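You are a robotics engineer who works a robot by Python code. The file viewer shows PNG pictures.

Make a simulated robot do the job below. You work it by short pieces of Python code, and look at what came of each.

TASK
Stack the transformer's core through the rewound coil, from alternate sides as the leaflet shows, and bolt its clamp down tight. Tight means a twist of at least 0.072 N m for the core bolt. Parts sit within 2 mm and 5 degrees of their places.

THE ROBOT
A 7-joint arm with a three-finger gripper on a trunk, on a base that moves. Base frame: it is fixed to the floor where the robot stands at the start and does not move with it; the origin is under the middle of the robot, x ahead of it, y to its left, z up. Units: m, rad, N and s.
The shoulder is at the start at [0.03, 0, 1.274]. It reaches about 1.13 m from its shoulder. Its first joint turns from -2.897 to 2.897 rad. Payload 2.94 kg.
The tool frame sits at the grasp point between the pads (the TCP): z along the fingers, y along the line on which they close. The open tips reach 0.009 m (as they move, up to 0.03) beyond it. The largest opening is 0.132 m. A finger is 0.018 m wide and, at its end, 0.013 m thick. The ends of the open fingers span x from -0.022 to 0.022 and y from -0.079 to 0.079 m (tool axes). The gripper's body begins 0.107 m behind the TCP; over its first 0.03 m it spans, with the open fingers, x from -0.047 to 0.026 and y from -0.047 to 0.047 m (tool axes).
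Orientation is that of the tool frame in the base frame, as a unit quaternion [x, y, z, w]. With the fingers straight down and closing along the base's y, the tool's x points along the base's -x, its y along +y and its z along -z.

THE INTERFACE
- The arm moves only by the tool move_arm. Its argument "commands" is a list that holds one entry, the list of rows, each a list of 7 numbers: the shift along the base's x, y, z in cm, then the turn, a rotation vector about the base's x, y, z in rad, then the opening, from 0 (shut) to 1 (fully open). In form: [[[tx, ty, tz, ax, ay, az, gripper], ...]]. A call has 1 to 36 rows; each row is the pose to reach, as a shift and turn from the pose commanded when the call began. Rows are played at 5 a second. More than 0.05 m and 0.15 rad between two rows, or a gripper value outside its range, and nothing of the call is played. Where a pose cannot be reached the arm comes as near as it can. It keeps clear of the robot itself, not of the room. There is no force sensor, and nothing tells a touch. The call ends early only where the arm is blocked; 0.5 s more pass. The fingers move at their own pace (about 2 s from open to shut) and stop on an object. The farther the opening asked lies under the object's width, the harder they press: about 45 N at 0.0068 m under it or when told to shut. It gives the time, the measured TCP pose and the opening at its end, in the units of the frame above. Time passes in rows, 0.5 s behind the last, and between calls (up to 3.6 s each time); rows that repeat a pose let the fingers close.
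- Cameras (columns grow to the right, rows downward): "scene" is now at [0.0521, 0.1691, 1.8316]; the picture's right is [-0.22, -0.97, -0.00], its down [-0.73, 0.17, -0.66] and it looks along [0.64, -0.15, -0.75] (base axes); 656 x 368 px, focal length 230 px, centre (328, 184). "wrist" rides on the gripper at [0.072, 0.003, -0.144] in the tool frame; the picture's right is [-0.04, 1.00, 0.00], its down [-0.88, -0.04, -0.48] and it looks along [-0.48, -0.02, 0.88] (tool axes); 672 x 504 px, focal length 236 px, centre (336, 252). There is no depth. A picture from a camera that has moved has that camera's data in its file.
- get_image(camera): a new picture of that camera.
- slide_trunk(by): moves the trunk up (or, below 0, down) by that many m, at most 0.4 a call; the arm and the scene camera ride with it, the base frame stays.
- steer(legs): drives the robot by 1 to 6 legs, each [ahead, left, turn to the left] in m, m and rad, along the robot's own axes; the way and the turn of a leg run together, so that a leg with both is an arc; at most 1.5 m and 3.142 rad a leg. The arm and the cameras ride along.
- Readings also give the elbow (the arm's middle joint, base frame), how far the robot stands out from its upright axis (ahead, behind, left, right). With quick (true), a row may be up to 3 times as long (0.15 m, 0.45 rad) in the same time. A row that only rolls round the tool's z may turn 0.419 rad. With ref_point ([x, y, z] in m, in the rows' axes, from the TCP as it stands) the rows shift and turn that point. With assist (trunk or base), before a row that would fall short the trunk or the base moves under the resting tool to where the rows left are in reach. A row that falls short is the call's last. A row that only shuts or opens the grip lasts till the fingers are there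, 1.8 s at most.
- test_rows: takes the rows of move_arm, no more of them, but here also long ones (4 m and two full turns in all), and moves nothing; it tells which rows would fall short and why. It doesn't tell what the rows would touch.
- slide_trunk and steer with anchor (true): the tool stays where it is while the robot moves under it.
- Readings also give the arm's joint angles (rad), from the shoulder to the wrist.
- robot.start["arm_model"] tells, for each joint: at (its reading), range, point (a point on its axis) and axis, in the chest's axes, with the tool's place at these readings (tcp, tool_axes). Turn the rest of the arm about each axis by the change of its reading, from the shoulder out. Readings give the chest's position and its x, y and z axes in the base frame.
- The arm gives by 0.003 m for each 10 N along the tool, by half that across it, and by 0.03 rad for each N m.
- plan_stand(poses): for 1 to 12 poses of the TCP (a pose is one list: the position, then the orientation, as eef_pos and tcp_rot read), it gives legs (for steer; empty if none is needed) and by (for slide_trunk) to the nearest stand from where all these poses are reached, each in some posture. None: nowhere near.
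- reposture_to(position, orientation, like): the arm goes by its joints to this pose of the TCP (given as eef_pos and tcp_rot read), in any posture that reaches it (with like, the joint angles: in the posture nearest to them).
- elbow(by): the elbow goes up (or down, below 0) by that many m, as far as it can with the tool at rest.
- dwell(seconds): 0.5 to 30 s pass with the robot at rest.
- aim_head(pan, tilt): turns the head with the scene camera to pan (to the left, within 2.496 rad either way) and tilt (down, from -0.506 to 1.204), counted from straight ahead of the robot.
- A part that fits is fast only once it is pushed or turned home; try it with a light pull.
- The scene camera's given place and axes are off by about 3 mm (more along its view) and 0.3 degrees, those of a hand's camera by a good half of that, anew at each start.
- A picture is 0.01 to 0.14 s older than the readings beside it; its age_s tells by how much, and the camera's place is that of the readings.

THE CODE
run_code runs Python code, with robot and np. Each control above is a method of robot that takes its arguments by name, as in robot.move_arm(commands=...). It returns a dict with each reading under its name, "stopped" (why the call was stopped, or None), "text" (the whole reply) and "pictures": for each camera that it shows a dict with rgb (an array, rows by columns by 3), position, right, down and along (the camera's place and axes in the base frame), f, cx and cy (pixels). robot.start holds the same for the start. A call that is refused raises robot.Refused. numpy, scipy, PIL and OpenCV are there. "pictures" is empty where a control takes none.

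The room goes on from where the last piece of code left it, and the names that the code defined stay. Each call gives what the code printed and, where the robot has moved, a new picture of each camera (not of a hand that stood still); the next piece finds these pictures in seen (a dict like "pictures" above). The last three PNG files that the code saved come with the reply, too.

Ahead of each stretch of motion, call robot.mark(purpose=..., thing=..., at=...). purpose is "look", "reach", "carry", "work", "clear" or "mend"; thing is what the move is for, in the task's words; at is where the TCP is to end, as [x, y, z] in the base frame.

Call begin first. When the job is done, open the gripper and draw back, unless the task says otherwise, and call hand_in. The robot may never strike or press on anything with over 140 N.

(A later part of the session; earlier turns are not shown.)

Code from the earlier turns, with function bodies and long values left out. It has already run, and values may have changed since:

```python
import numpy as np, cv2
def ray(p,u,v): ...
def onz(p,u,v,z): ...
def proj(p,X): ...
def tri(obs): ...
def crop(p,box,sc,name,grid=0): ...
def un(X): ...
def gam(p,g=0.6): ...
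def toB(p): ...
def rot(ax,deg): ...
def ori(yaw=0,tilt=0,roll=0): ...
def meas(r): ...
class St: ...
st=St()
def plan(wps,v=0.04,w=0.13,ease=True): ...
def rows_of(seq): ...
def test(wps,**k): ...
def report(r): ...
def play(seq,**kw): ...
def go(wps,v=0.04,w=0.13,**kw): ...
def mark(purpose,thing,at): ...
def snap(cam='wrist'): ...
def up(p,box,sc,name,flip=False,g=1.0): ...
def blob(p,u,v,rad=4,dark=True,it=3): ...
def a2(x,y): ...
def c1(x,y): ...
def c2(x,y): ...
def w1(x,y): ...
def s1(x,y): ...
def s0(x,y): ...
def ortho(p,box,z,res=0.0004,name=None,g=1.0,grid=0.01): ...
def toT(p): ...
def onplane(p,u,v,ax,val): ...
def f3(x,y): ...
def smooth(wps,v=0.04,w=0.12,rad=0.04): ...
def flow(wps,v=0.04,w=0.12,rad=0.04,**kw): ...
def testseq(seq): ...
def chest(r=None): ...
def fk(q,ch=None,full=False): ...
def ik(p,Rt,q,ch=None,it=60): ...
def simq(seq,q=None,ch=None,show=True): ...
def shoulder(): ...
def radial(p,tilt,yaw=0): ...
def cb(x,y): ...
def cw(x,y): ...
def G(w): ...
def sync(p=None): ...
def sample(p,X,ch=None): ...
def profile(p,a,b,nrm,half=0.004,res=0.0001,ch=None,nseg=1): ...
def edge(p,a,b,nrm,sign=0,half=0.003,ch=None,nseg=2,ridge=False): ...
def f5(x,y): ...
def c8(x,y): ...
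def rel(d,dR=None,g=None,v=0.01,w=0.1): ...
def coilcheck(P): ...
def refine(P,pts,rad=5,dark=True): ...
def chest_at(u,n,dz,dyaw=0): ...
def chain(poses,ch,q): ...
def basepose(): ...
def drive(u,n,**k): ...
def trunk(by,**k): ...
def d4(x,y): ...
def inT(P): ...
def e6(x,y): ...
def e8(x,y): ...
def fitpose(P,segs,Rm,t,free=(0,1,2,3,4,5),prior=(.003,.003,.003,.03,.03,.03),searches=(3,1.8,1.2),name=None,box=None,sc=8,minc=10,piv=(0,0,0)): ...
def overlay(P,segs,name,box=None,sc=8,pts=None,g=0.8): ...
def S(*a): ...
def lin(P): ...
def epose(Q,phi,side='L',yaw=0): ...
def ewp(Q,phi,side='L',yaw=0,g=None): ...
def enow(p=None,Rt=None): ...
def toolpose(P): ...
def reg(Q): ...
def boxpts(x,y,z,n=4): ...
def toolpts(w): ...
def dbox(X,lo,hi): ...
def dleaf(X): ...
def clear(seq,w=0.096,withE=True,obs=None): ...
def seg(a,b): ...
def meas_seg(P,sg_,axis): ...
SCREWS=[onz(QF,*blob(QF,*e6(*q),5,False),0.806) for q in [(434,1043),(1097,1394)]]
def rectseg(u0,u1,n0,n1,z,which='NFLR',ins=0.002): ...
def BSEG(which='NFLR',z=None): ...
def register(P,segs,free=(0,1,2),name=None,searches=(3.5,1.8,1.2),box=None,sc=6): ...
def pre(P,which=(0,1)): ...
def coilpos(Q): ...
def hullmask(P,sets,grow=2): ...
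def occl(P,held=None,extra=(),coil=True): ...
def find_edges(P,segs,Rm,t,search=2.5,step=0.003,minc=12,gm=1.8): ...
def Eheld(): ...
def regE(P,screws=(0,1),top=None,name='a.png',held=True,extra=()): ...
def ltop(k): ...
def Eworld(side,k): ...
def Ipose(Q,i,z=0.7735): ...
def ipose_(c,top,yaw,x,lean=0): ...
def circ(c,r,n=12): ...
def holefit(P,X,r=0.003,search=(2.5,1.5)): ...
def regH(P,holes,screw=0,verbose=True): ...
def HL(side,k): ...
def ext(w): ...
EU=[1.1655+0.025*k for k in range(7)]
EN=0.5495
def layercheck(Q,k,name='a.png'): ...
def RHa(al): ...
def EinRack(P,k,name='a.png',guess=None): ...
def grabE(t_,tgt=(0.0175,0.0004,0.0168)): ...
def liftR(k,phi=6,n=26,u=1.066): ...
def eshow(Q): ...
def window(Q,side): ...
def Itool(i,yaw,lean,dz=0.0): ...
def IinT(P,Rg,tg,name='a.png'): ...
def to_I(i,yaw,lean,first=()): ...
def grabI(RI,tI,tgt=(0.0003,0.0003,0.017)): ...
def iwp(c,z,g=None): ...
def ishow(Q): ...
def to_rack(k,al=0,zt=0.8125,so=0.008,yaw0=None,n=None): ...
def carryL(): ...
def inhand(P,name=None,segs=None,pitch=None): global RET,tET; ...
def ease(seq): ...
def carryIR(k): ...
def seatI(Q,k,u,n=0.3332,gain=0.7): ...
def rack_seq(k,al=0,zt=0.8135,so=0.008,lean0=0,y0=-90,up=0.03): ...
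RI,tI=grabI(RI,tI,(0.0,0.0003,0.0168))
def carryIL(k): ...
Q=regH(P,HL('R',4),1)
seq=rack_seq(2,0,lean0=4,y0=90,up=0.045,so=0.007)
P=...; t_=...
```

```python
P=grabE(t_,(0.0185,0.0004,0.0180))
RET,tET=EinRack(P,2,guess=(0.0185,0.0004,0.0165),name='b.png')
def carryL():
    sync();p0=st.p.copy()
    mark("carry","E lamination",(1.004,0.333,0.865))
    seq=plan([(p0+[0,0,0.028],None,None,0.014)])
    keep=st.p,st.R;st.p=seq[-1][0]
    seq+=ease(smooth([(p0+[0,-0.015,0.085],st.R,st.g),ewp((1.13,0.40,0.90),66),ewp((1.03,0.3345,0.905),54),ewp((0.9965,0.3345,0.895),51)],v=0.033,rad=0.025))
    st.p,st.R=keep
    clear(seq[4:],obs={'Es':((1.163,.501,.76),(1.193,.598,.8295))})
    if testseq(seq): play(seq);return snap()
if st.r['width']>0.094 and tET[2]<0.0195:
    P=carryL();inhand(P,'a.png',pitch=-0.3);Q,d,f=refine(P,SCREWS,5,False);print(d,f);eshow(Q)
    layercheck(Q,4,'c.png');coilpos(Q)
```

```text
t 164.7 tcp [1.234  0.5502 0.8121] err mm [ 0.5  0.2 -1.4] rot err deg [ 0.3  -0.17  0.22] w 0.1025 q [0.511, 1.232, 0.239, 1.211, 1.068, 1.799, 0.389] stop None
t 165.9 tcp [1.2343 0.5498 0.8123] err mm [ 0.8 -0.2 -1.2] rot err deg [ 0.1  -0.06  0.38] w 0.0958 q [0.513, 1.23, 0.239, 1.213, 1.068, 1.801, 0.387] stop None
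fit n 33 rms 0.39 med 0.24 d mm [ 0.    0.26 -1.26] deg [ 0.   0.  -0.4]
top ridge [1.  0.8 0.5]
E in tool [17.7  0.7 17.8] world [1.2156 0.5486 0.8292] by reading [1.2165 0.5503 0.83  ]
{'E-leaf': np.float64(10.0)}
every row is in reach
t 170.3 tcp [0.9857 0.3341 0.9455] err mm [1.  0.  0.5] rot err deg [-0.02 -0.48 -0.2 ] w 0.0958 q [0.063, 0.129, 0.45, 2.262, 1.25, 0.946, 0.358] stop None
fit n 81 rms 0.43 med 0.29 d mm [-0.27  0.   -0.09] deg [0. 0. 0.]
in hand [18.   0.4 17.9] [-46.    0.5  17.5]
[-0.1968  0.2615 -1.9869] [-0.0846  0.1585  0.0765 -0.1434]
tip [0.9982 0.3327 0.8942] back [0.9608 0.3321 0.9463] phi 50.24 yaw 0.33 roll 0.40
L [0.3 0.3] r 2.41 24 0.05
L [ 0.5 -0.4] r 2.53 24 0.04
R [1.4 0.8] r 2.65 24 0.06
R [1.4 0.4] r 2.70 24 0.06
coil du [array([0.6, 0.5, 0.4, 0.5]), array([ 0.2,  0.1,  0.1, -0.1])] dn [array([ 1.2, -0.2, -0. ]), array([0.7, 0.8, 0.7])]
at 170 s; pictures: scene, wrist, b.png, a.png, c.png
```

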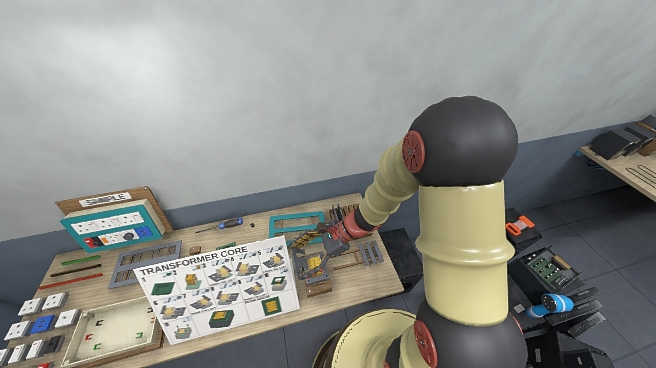

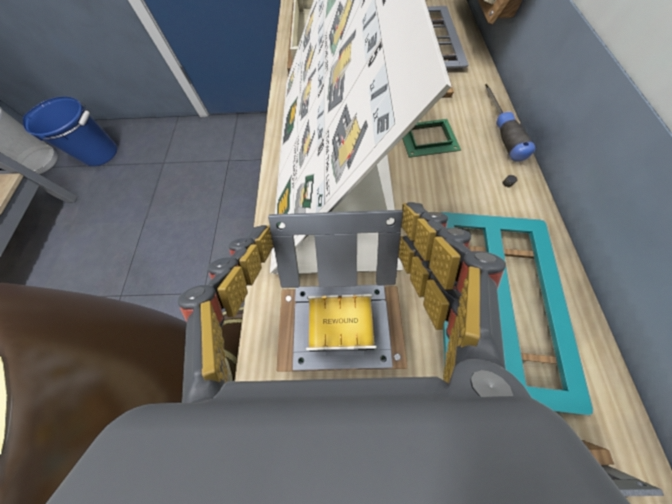

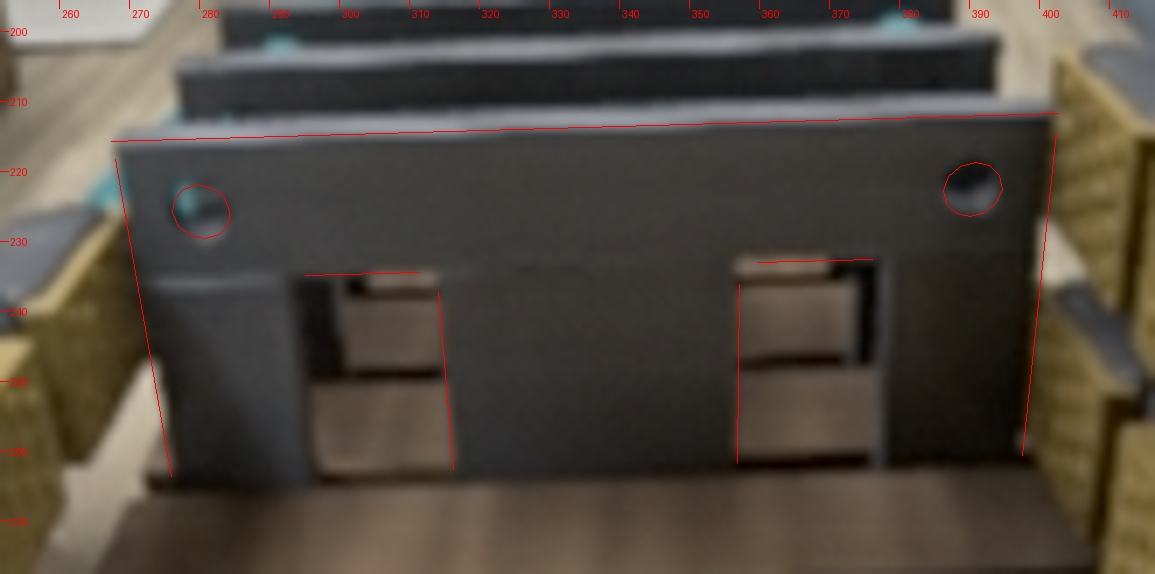

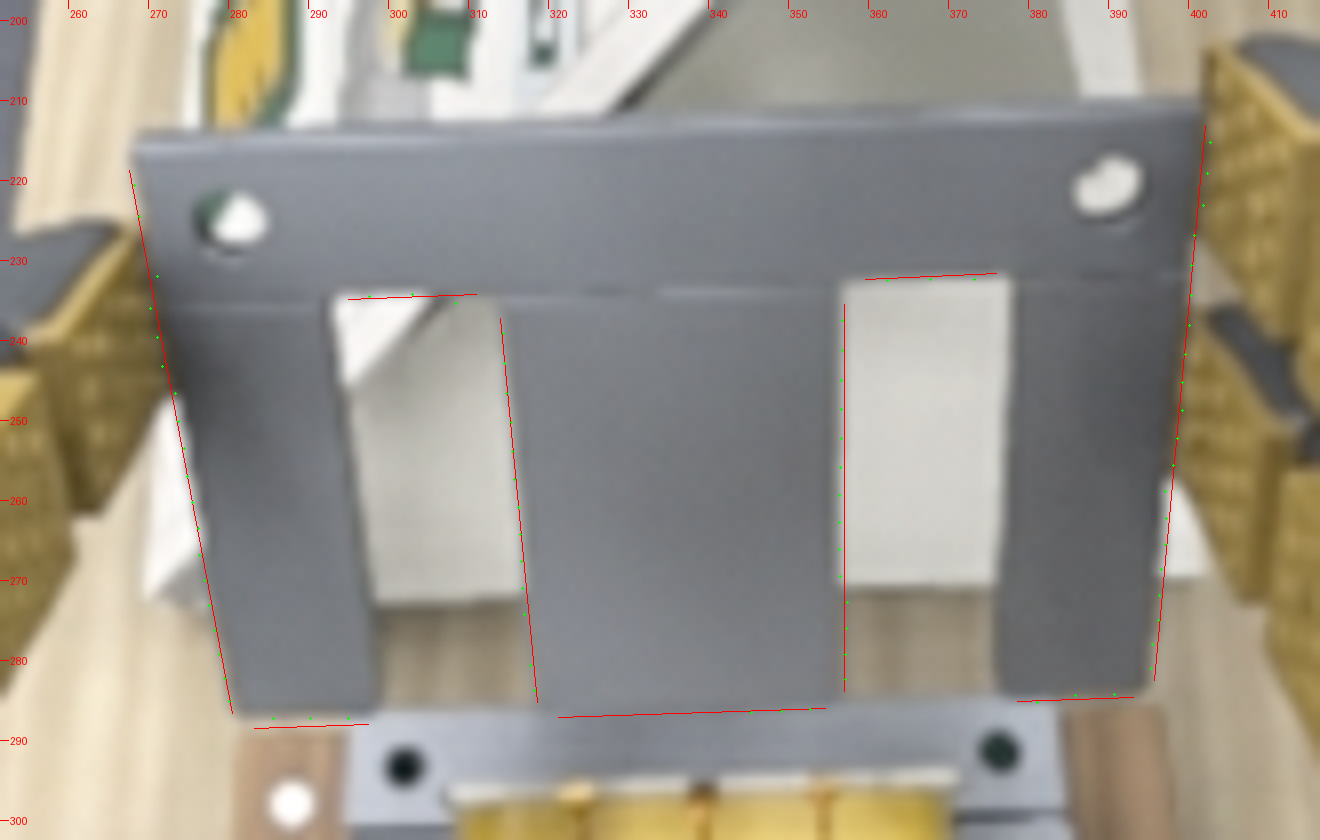

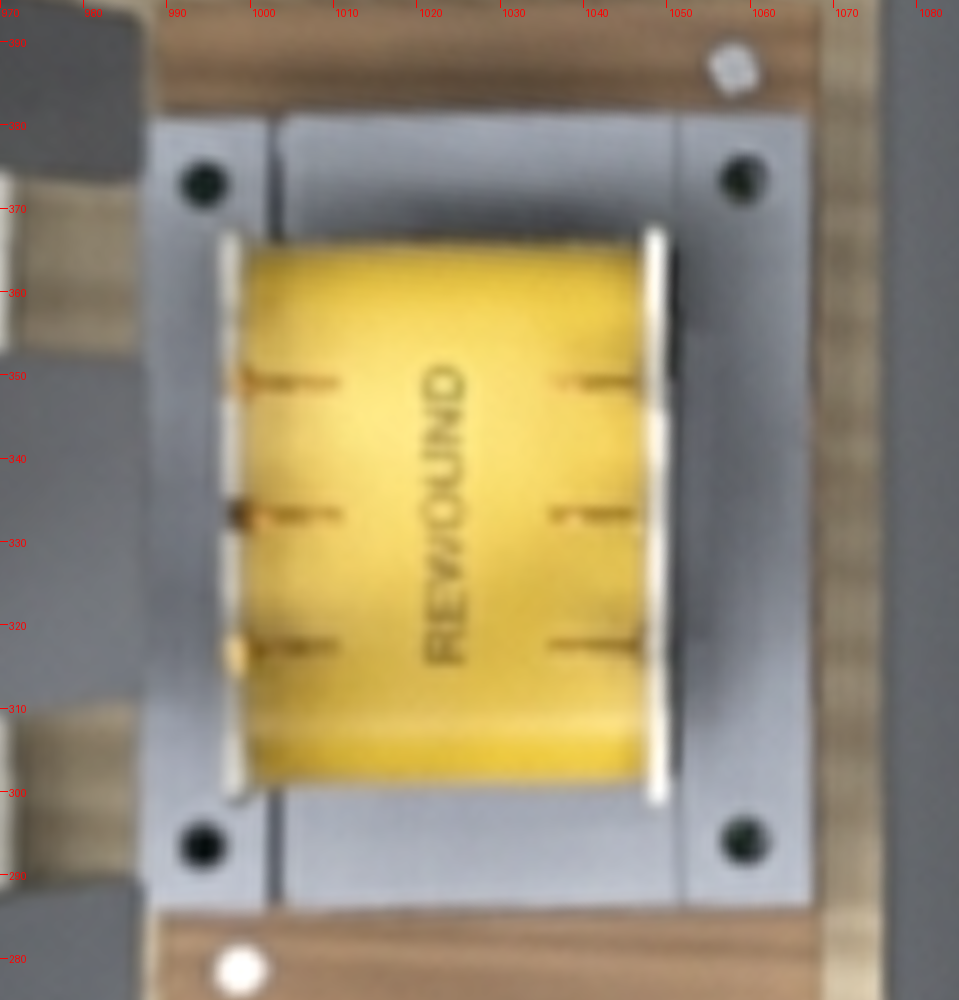

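```python
reg(Q);z=ltop(4)
seq=ease(plan([ewp((0.997,0.3327,0.872),49),ewp((0.9975,0.3325,0.848),44.5)],v=0.009))
clear(seq);play(seq)
P=snap();Q,d,f=refine(P,SCREWS,5,False);print(d,f);eshow(Q);coilpos(Q);crop(P,(246,190,436,380),6,'a.png',10)
```

```text
{'single-leaf': np.float64(21.1), 'single-coil': np.float64(24.2), 'pair-coil': np.float64(15.4), 'E-leaf': np.float64(5.7)}
t 172.2 tcp [0.978  0.3349 0.8988] err mm [-2.4  2.8  2.7] rot err deg [ 0.04 -0.05  0.35] w 0.0958 q [-0.009, 0.178, 0.501, 2.229, 1.318, 0.817, 0.321] stop None
[-0.5547  0.4777 -0.4554] [-0.0942  0.1781  0.0859 -0.1624]
tip [0.9961 0.3341 0.8495] back [0.9536 0.3338 0.8976] phi 44.53 yaw 0.27 roll 0.05
coil du [array([0.8, 0.7, 0.6, 0.6]), array([0.3, 0.2, 0.2, 0.1])] dn [array([-0.1,  0.1,  0.2]), array([1.1, 1.2, 1.2])]
at 172 s; pictures: scene, wrist, a.png
```

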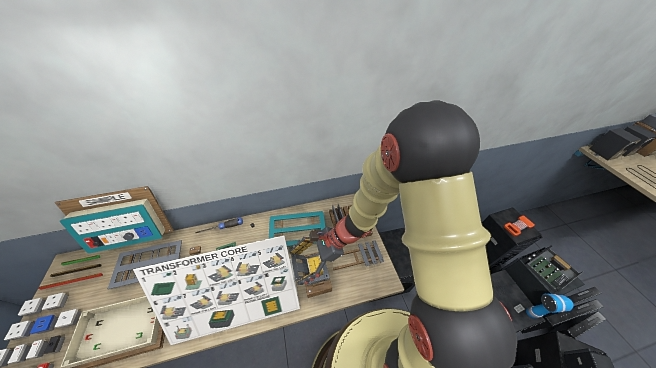

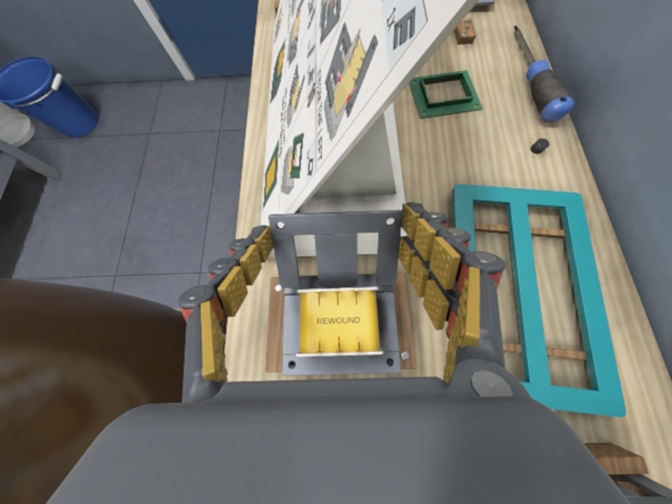

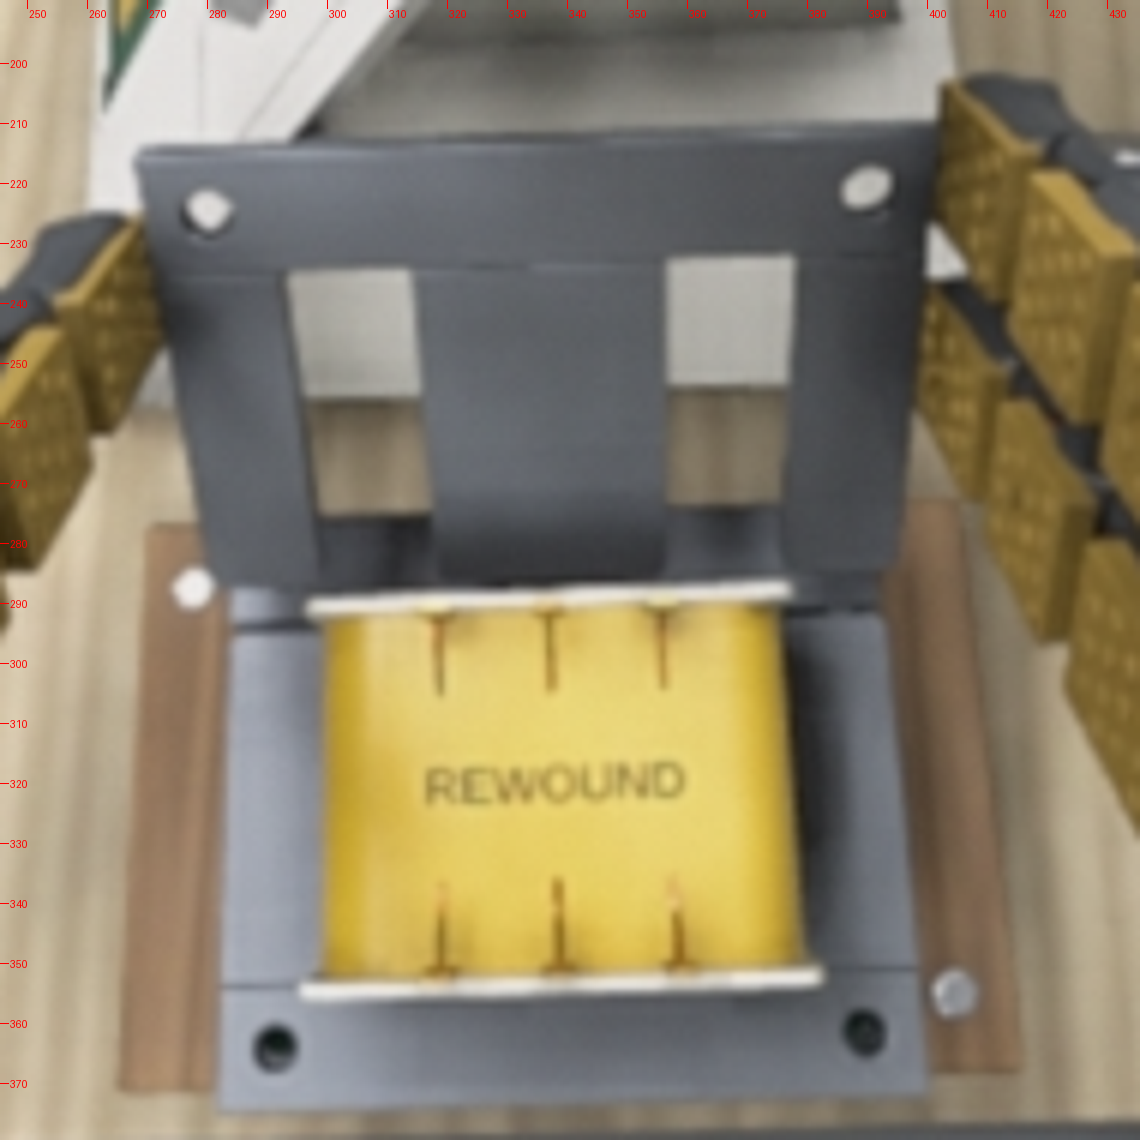

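```python
reg(Q)
seq=plan([ewp((0.998,0.3338,z+0.006),42),ewp((1.004,0.3337,z+0.004),33),ewp((1.014,0.3336,z+0.003),20)],v=0.003,w=0.045)
clear(seq);play(seq)
P=snap();crop(P,(246,190,436,380),6,'a.png',10)
Q=regH(P,[X+[.0013,.0005,0] for X in HL('R',4)],1);eshow(Q);print(enow()[0])
```

```text
{'single-leaf': np.float64(15.6), 'single-coil': np.float64(20.9), 'pair-coil': np.float64(16.2), 'E-leaf': np.float64(4.1)}
t 175.0 tcp [0.977  0.3355 0.881 ] err mm [-1.4  2.3  0.1] rot err deg [-0.02 -0.03 -0.19] w 0.0958 q [-0.279, 0.192, 0.297, 2.323, 0.991, 0.415, 0.887] stop None
reg d [-1.7  0.5 -0.8] holes off [array([0.08, 0.85]), array([-0.59,  0.84])] r [np.float64(2.78), np.float64(2.65)] [(24, np.float64(0.05076088926883908)), (24, np.float64(0.054176414716645534))]
tip [1.0133 0.3338 0.8448] back [0.9547 0.3339 0.871 ] phi 20.04 yaw -0.09 roll -0.04
[1.0126 0.3358 0.8444]
at 175 s; pictures: scene, wrist, a.png
```

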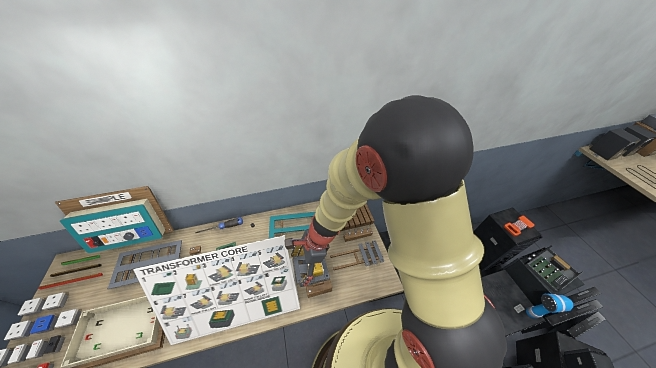

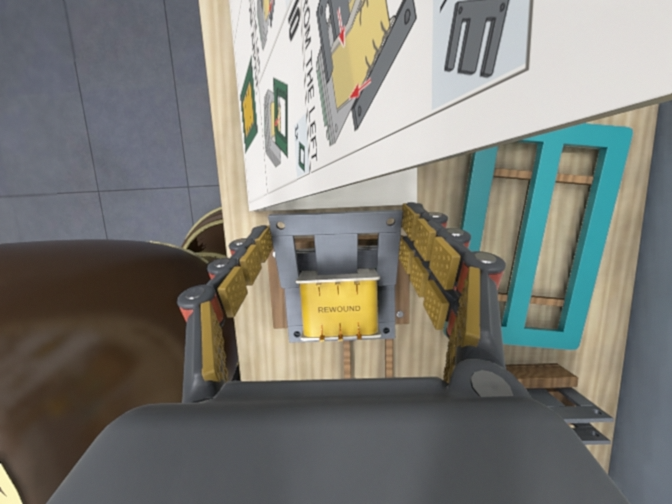

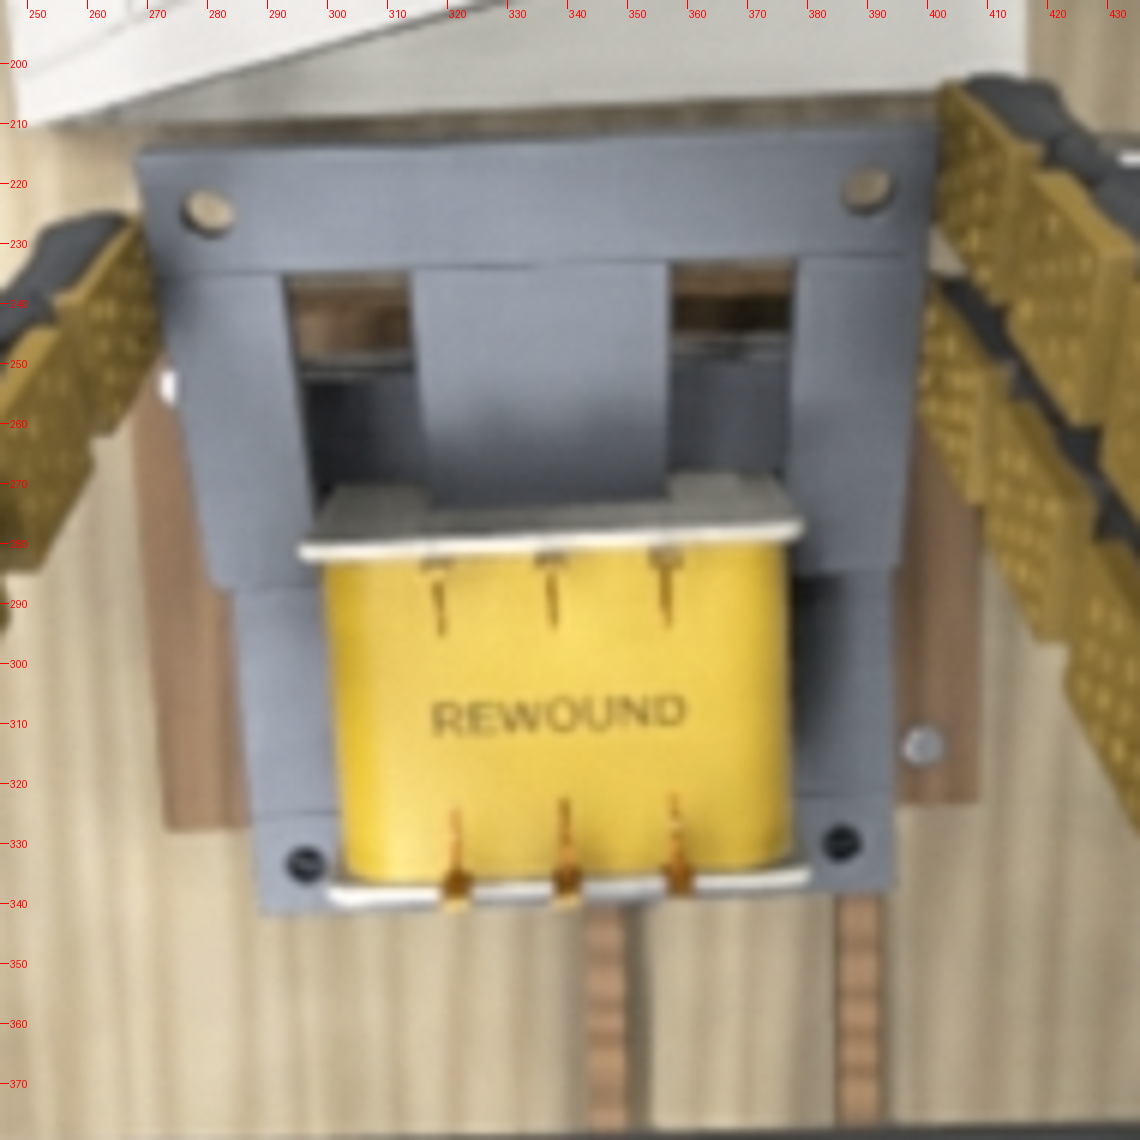

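```python
import inspect
mark("carry","E lamination",ewp((1.0503,0.3332,z+0.001),0.8)[0])
play(plan([ewp((1.032,0.3335,z+0.0027),9),ewp((1.0485,0.3333,z+0.002),3)],v=0.005,w=0.05))
P=snap();Q,d,res=refine(P,SCREWS,5,False);print(d,res);eshow(Q);eshow(P)
for X in SCREWS: print(proj(Q,np.array(X)))
crop(P,(150,100,520,400),3,'a.png')
```

```text
t 176.8 tcp [1.0037 0.3345 0.8682] err mm [-0.1  1.6  0.3] rot err deg [ 0.24 -0.01 -0.16] w 0.0958 q [-0.414, 0.326, 0.082, 2.402, 0.173, 0.309, 1.789] stop None
[ 0.1162  0.2339 -1.2368] [ 0.0305 -0.0679 -0.0343  0.0762]
tip [1.0497 0.3332 0.8434] back [0.986  0.3332 0.8513] phi 3.00 yaw -0.07 roll 0.16
tip [1.0496 0.333  0.8447] back [0.9859 0.333  0.8525] phi 3.00 yaw -0.07 roll 0.16
[265.1591 208.7848]
[398.5494 268.7807]
at 177 s; pictures: scene, wrist, a.png
```

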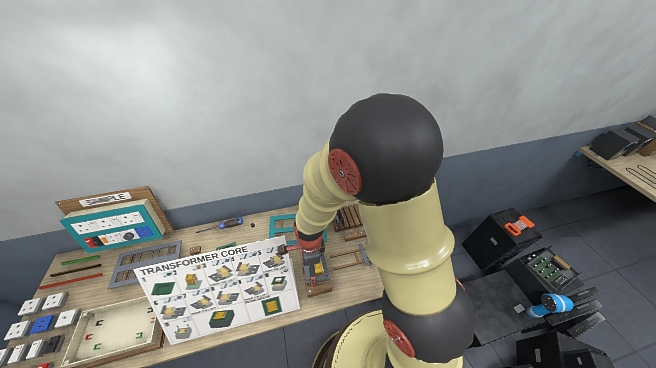

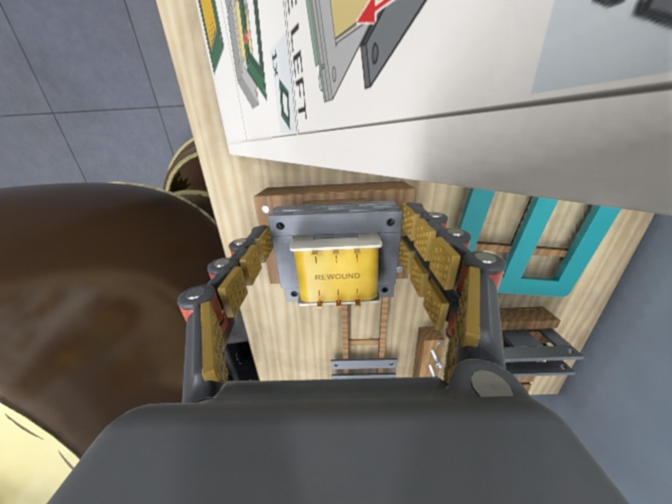

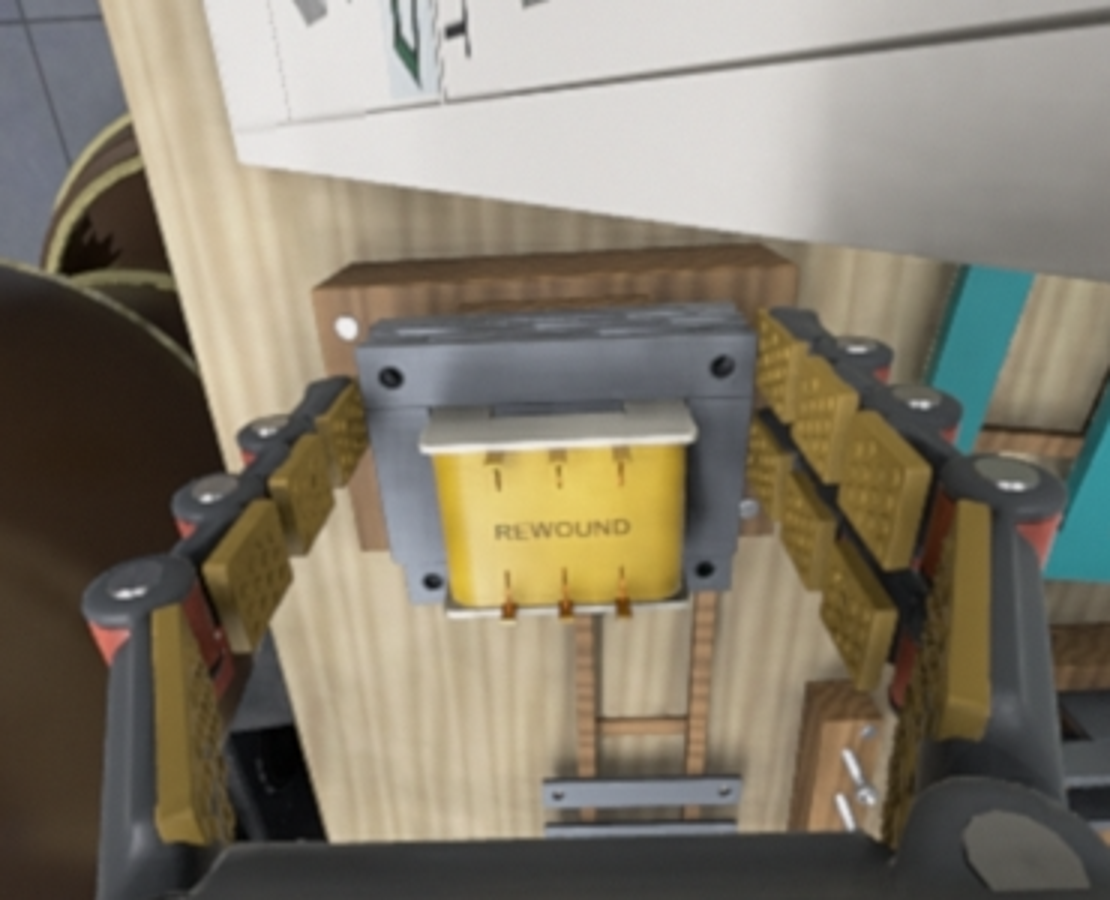

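```python
reg(Q)
play(plan([ewp((1.0500,0.3332,z+0.001),0.8)],v=0.004,w=0.05))
P=snap();Q,d,res=refine(P,SCREWS,5,False);print(d,res);eshow(Q)
mark("clear","E lamination",st.p+[0.006,0,0.03])
go([(None,None,G(0.106))])
P=snap();Q,d,res=refine(P,SCREWS,5,False);print(d,res)
for X in HL('L',5): 
    h=holefit(Q,X);print((h[0]-X)*1000,h[1:])
sync()
RI,tI=to_I(4,-90,0,[(st.p+[0.006,0,0.03],ori(-90),G(0.106)),((1.10,0.338,0.89),ori(-90),G(0.106))])
```

```text
t 177.5 tcp [1.002  0.3336 0.8656] err mm [-2.4  0.8  0.4] rot err deg [ 0.04 -0.01  0.1 ] w 0.0958 q [-0.44, 0.339, 0.075, 2.393, 0.058, 0.321, 1.923] stop None
[-0.3581 -0.1128 -1.0343] [-0.092   0.2072  0.1044 -0.2352]
tip [1.0495 0.3329 0.8426] back [0.9856 0.3329 0.848 ] phi 0.86 yaw -0.01 roll 0.09
t 178.2 tcp [1.002  0.3332 0.8651] err mm [-2.4  0.4 -0.1] rot err deg [ 0.04 -0.01  0.1 ] w 0.1055 q [-0.44, 0.34, 0.077, 2.393, 0.058, 0.319, 1.925] stop None
[-0.7433  0.2829  0.8648] [-0.0488  0.1098  0.0554 -0.1245]
[-0.7157 -0.3323  0.    ] (np.float64(0.002783286727098432), 24, np.float64(0.019744076180479384))
[-0.6006  0.2598  0.    ] (np.float64(0.002810670408886435), 24, np.float64(0.05949459865199017))
{'single-coil': np.float64(19.2), 'pair-coil': np.float64(21.4)}
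every row is in reach
t 181.7 tcp [1.2349 0.3646 0.7967] err mm [ 1.5  2.  -1. ] rot err deg [-0.28  0.16  0.25] w 0.1055 q [0.168, 0.454, 0.194, 2.304, 0.017, 0.19, 1.363] stop None
fit n 108 rms 0.29 med 0.21 d mm [ 0.09  0.04 -2.14] deg [ 0.    0.   -0.04]
I in tool [ 3.   0.3 23.5]
at 182 s; pictures: scene, wrist, a.png
```

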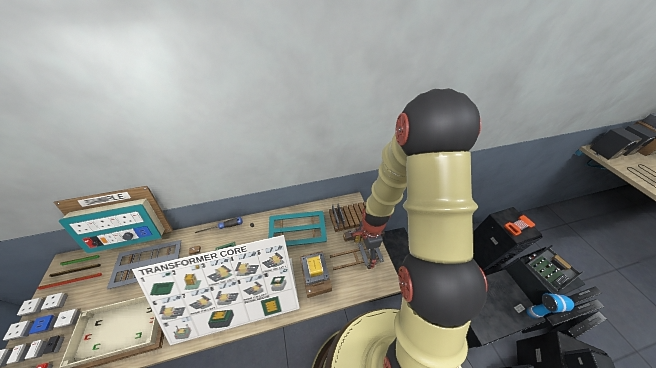

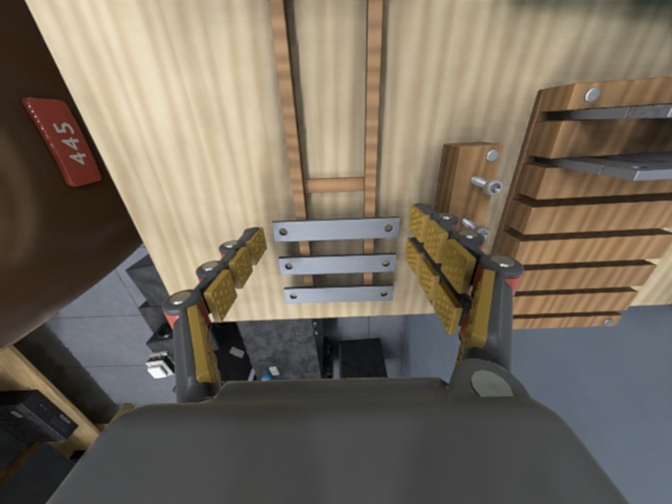

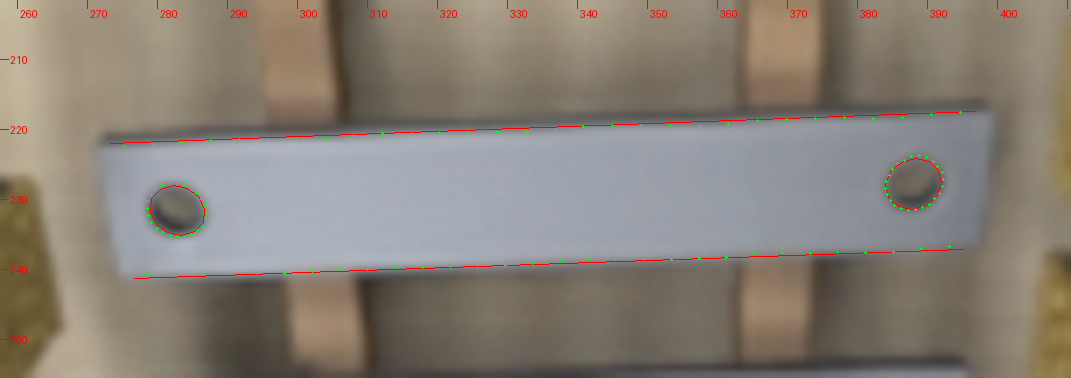

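```python
RI,tI=grabI(RI,tI,(0.0003,0.0003,0.0172))
P=carryIR(5)
Q=regH(P,HL('L',5));c=ishow(Q);crop(P,(150,100,520,400),3,'a.png')
```

```text
t 183.8 tcp [1.231  0.3638 0.7902] err mm [ 0.3  1.1 -1.2] rot err deg [-0.25  0.05  0.25] w 0.0959 q [0.157, 0.463, 0.201, 2.3, 0.012, 0.176, 1.379] stop None
fit n 108 rms 0.28 med 0.20 d mm [ 0.96  0.5  -4.11] deg [ 0.    0.   -0.06]
I in tool [-0.3  0.3 18.1]
{'single-coil': np.float64(16.8), 'pair-coil': np.float64(15.8)}
every row is in reach
t 187.2 tcp [1.0628 0.3325 0.8751] err mm [ 0.6 -0.4  2.2] rot err deg [ 0.06 -0.17 -0.19] w 0.0959 q [-0.298, 0.239, 0.155, 2.398, 0.007, 0.342, 1.831] stop None
reg d [-1.3 -1.3 -1.2] holes off [array([-0.72, -1.43]), array([-0.74, -1.42])] r [np.float64(2.88), np.float64(2.89)] [(24, np.float64(0.01821919470488295)), (24, np.float64(0.03434100819129271))]
I centre [1.0648 0.3303 0.8565] rot [ 0.26 -0.06 -0.23]
at 187 s; pictures: scene, wrist, b.png, a.png
```

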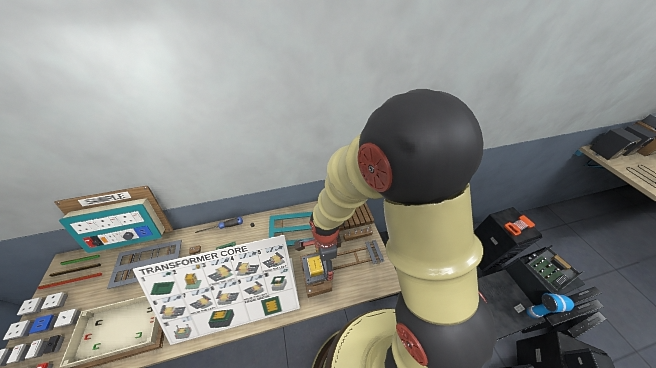

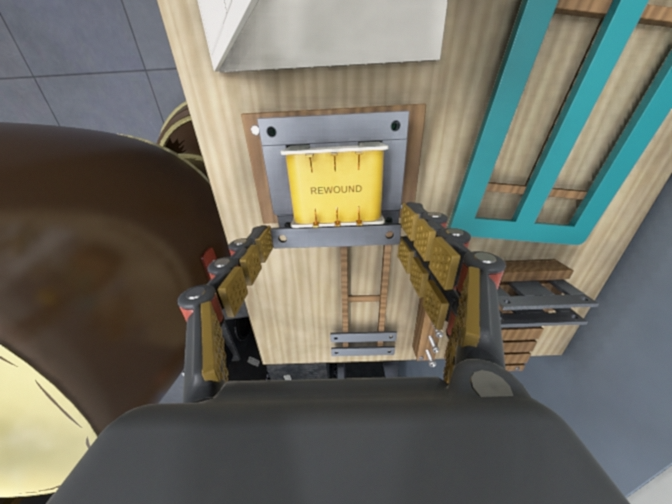

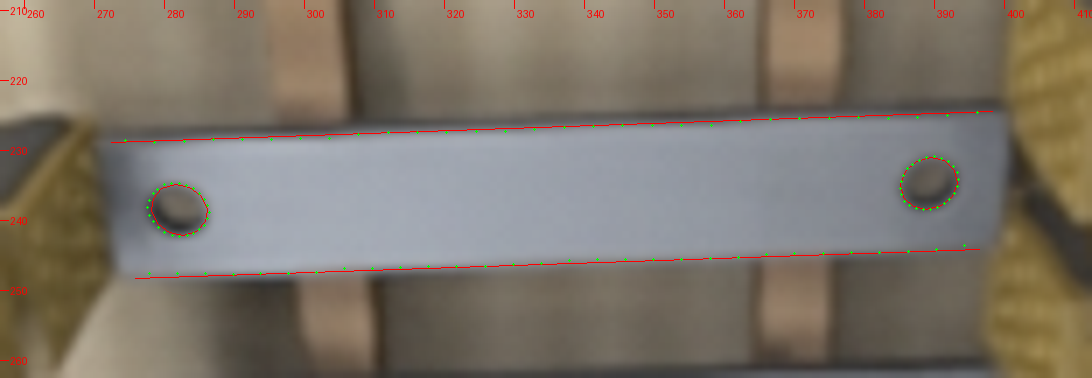

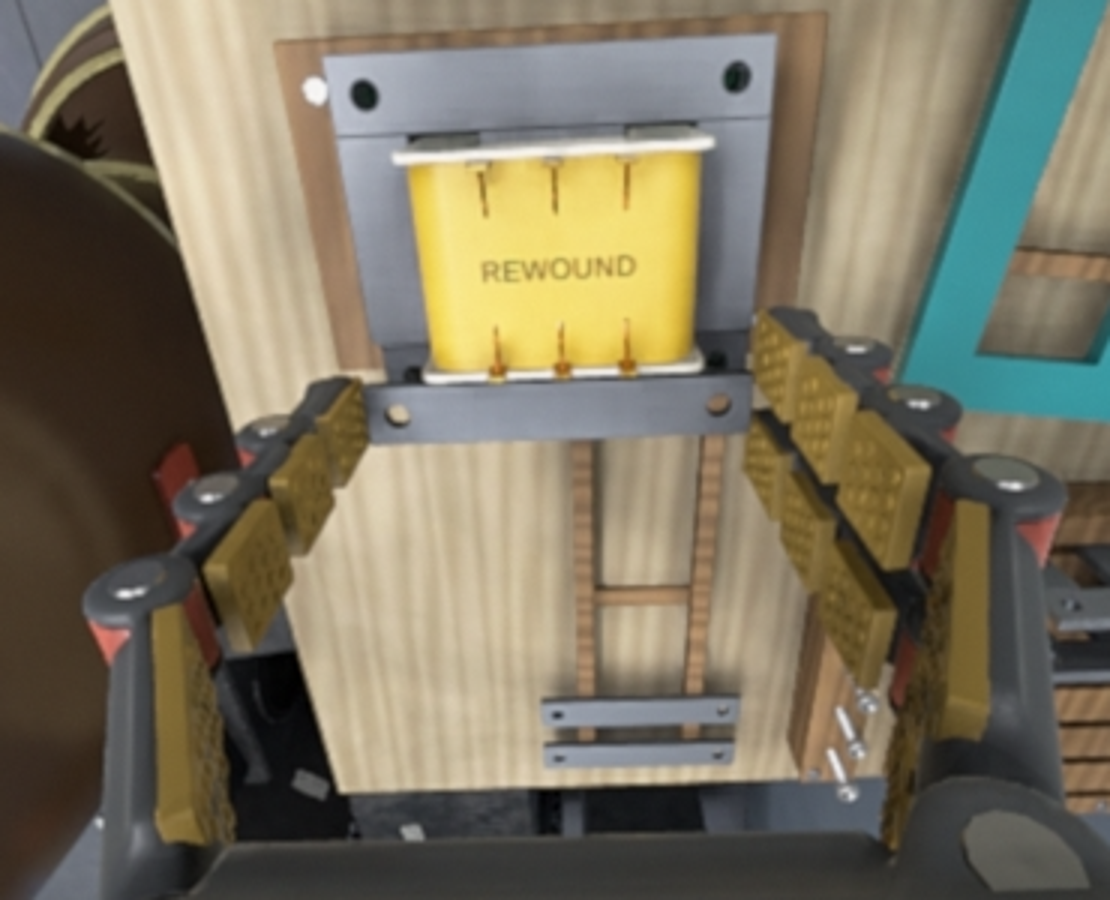

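```python
crop(P,(240,105,300,150),16,'a.png',5)
for r_ in (4,5,6,7): print(r_,blob(Q,*proj(Q,SCREWS[0]),r_,False))
print(proj(Q,np.array(SCREWS[0])))
```

```text
4 [254.825 129.715]
5 [254.8213 129.6858]
6 [255.2141 129.6547]
7 [255.9792 129.4891]
[255.9579 129.4921]
at 187 s; pictures: a.png
```

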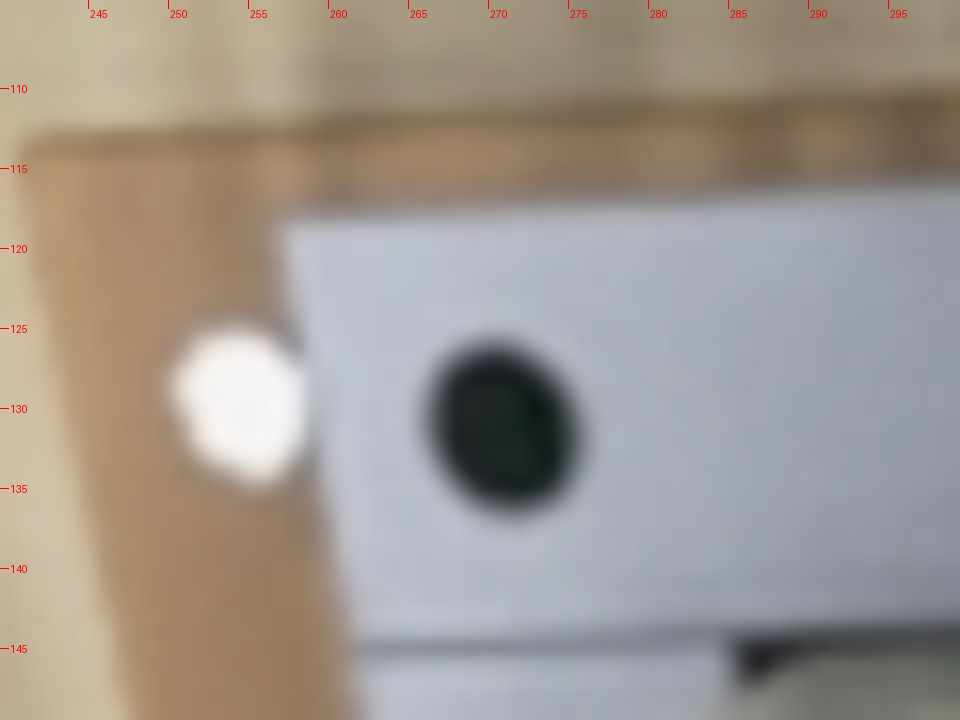

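```python
def regH(P,holes,screw=0,verbose=True,rad=5):
    Q=dict(P)
    for it in range(2):
        Q['position']=Q['position']+SCREWS[screw]-onz(Q,*blob(Q,*proj(Q,SCREWS[screw]),rad,False,6),0.806)
        h=[holefit(Q,X) for X in holes];L=np.linalg.norm(h[0][0]-h[1][0]);L0=np.linalg.norm(np.array(holes[0])-holes[1])
        if it==0:
            Q['position']=Q['position']+[0,0,(Q['position'][2]-holes[0][2])*(L0/L-1)]
    if verbose: print('reg d',((Q['position']-P['position'])*1000).round(1),'holes off',[((a[0]-X)*1000)[:2].round(2) for a,X in zip(h,holes)],'r',[round(a[1]*1000,2) for a in h])
    return Q
Q=regH(P,HL('L',5));Q['position']=Q['position']+[0,0.0002,0];c=ishow(Q);reg(Q)
play(plan([iwp((1.0605,c[1]+(0.3332-c[1])*0.7),ltop(5)+0.005)],v=0.004))
P=snap();Q=regH(P,HL('L',5));c=ishow(Q)
```

```text
reg d [-1.4 -0.4 -1.3] holes off [array([-0.83, -0.52]), array([-0.85, -0.52])] r [np.float64(2.89), np.float64(2.9)]
I centre [1.0647 0.3314 0.8565] rot [ 0.26 -0.06 -0.23]
t 188.1 tcp [1.06   0.3343 0.8699] err mm [-0.2  2.   1. ] rot err deg [ 0.06 -0.17 -0.19] w 0.0959 q [-0.309, 0.253, 0.162, 2.389, 0.005, 0.332, 1.843] stop None
reg d [ 0.9  0.5 -0.9] holes off [array([-0.82, -0.47]), array([-0.73, -0.48])] r [np.float64(2.91), np.float64(2.93)]
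I centre [1.0605 0.3328 0.8509] rot [ 0.2  -0.06 -0.22]
at 188 s; pictures: scene, wrist
```

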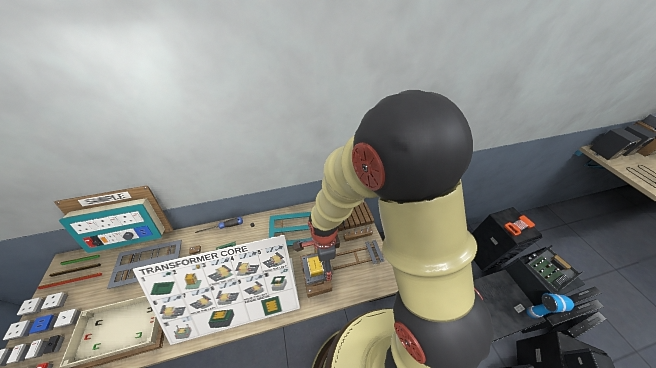

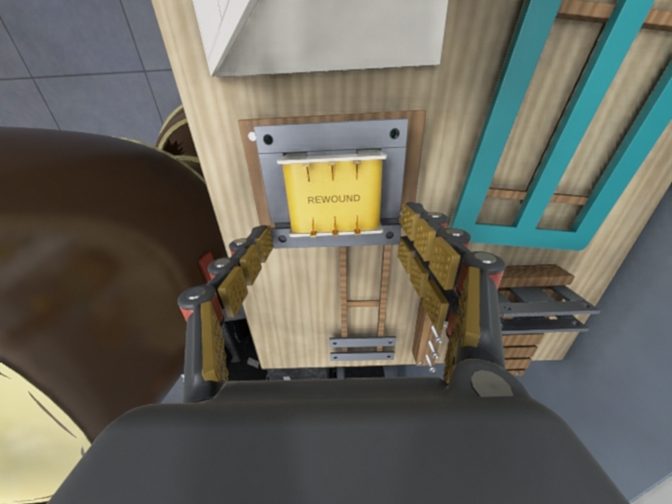

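```python
P=seatI(Q,5,1.0583,0.3330)
Q=regH(P,HL('L',5));c=ishow(Q);print(ltop(5))
for X in HL('R',5):
    h=holefit(Q,X);print((h[0]-X)*1000,h[1:])
crop(P,(230,100,440,270),5,'a.png')
```

```text
I centre [1.0605 0.3328 0.8509] rot [ 0.2  -0.06 -0.22]
t 189.0 tcp [1.0565 0.3339 0.8639] err mm [-1.6  1.3 -0.3] rot err deg [-0.48  0.03  0.17] w 0.0959 q [-0.314, 0.269, 0.168, 2.379, 0.017, 0.33, 1.827] stop None
reg d [ 0.3  0.5 -0.8] holes off [array([-0.72, -0.23]), array([-0.68, -0.23])] r [np.float64(2.89), np.float64(2.94)]
I centre [1.0581 0.3332 0.846 ] rot [-0.34  0.06  0.18]
0.8458
[ 0.4365 -0.1536  0.    ] (np.float64(0.0028870094984839428), 24, np.float64(0.05575003468162652))
[-0.0254  0.1255  0.    ] (np.float64(0.002677001988837893), 24, np.float64(0.028710400251259153))
at 189 s; pictures: scene, wrist, a.png
```

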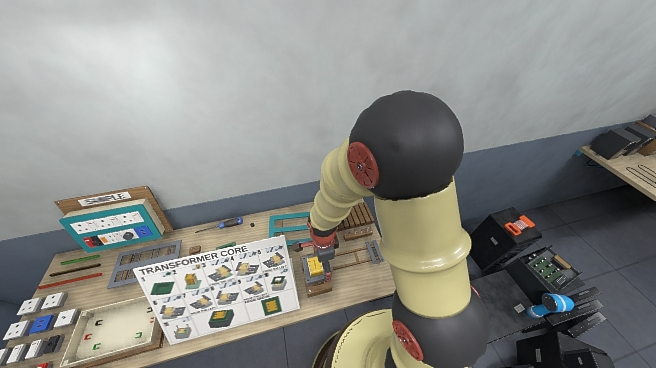

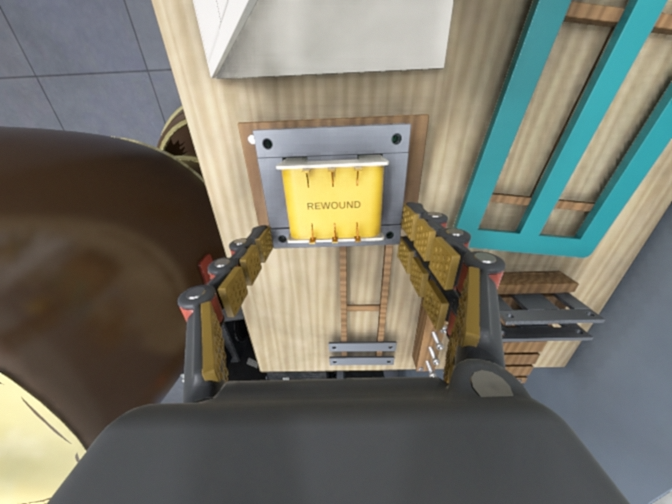

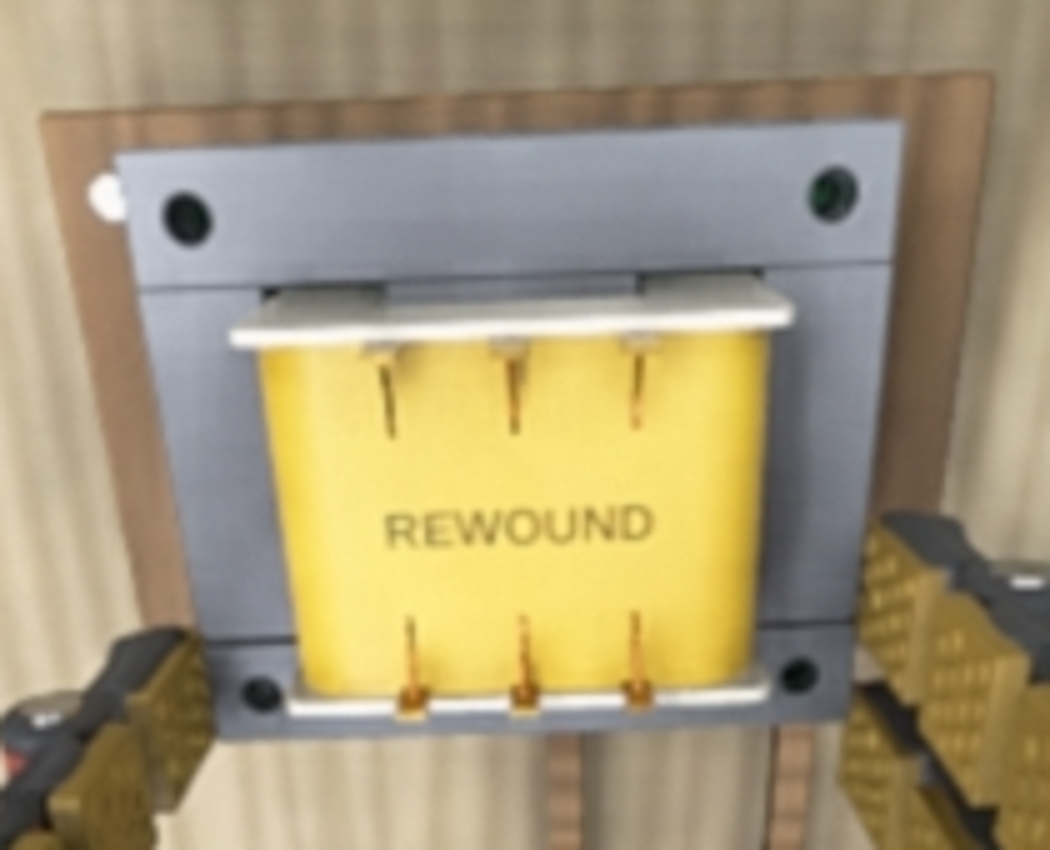

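```python
mark("clear","I lamination",st.p+[0.003,0,0.03])
go([(None,None,G(0.106))])
sync()
seq=rack_seq(1,al=11)
mark("reach","E lamination",seq[-1][0])
print(len(seq),seq[-1][0])
if testseq(seq):
    play(seq);P=snap();R1,t1=EinRack(P,1)
```

```text
t 190.0 tcp [1.0562 0.3335 0.8634] err mm [-1.8  0.9 -0.8] rot err deg [-0.56 -0.11  0.17] w 0.1057 q [-0.314, 0.269, 0.168, 2.379, 0.016, 0.328, 1.831] stop None
{'single-coil': np.float64(21.6), 'single-Es': np.float64(5.0), 'single-rack': np.float64(20.7), 'single-bolts': np.float64(17.8), 'pair-coil': np.float64(21.1), 'pair-Es': np.float64(5.7), 'pair-rack': np.float64(8.0), 'palm-rack': np.float64(7.6)}
19 [1.2163 0.5498 0.8183]
every row is in reach
t 194.8 tcp [1.2162 0.55   0.8197] err mm [-0.1  0.2  1.4] rot err deg [-0.01  0.35 -0.25] w 0.1057 q [0.485, 1.124, 0.175, 1.396, 1.033, 1.611, 0.382] stop None
fit n 36 rms 0.26 med 0.13 d mm [ 0.   -0.69  0.1 ] deg [0.   0.   0.19]
top ridge [0.2 0.2 0.2]
E in tool [14.9 -0.4 23.1] world [1.1928 0.5488 0.8295] by reading [1.1907 0.5497 0.8301]
at 195 s; pictures: scene, wrist, a.png
```

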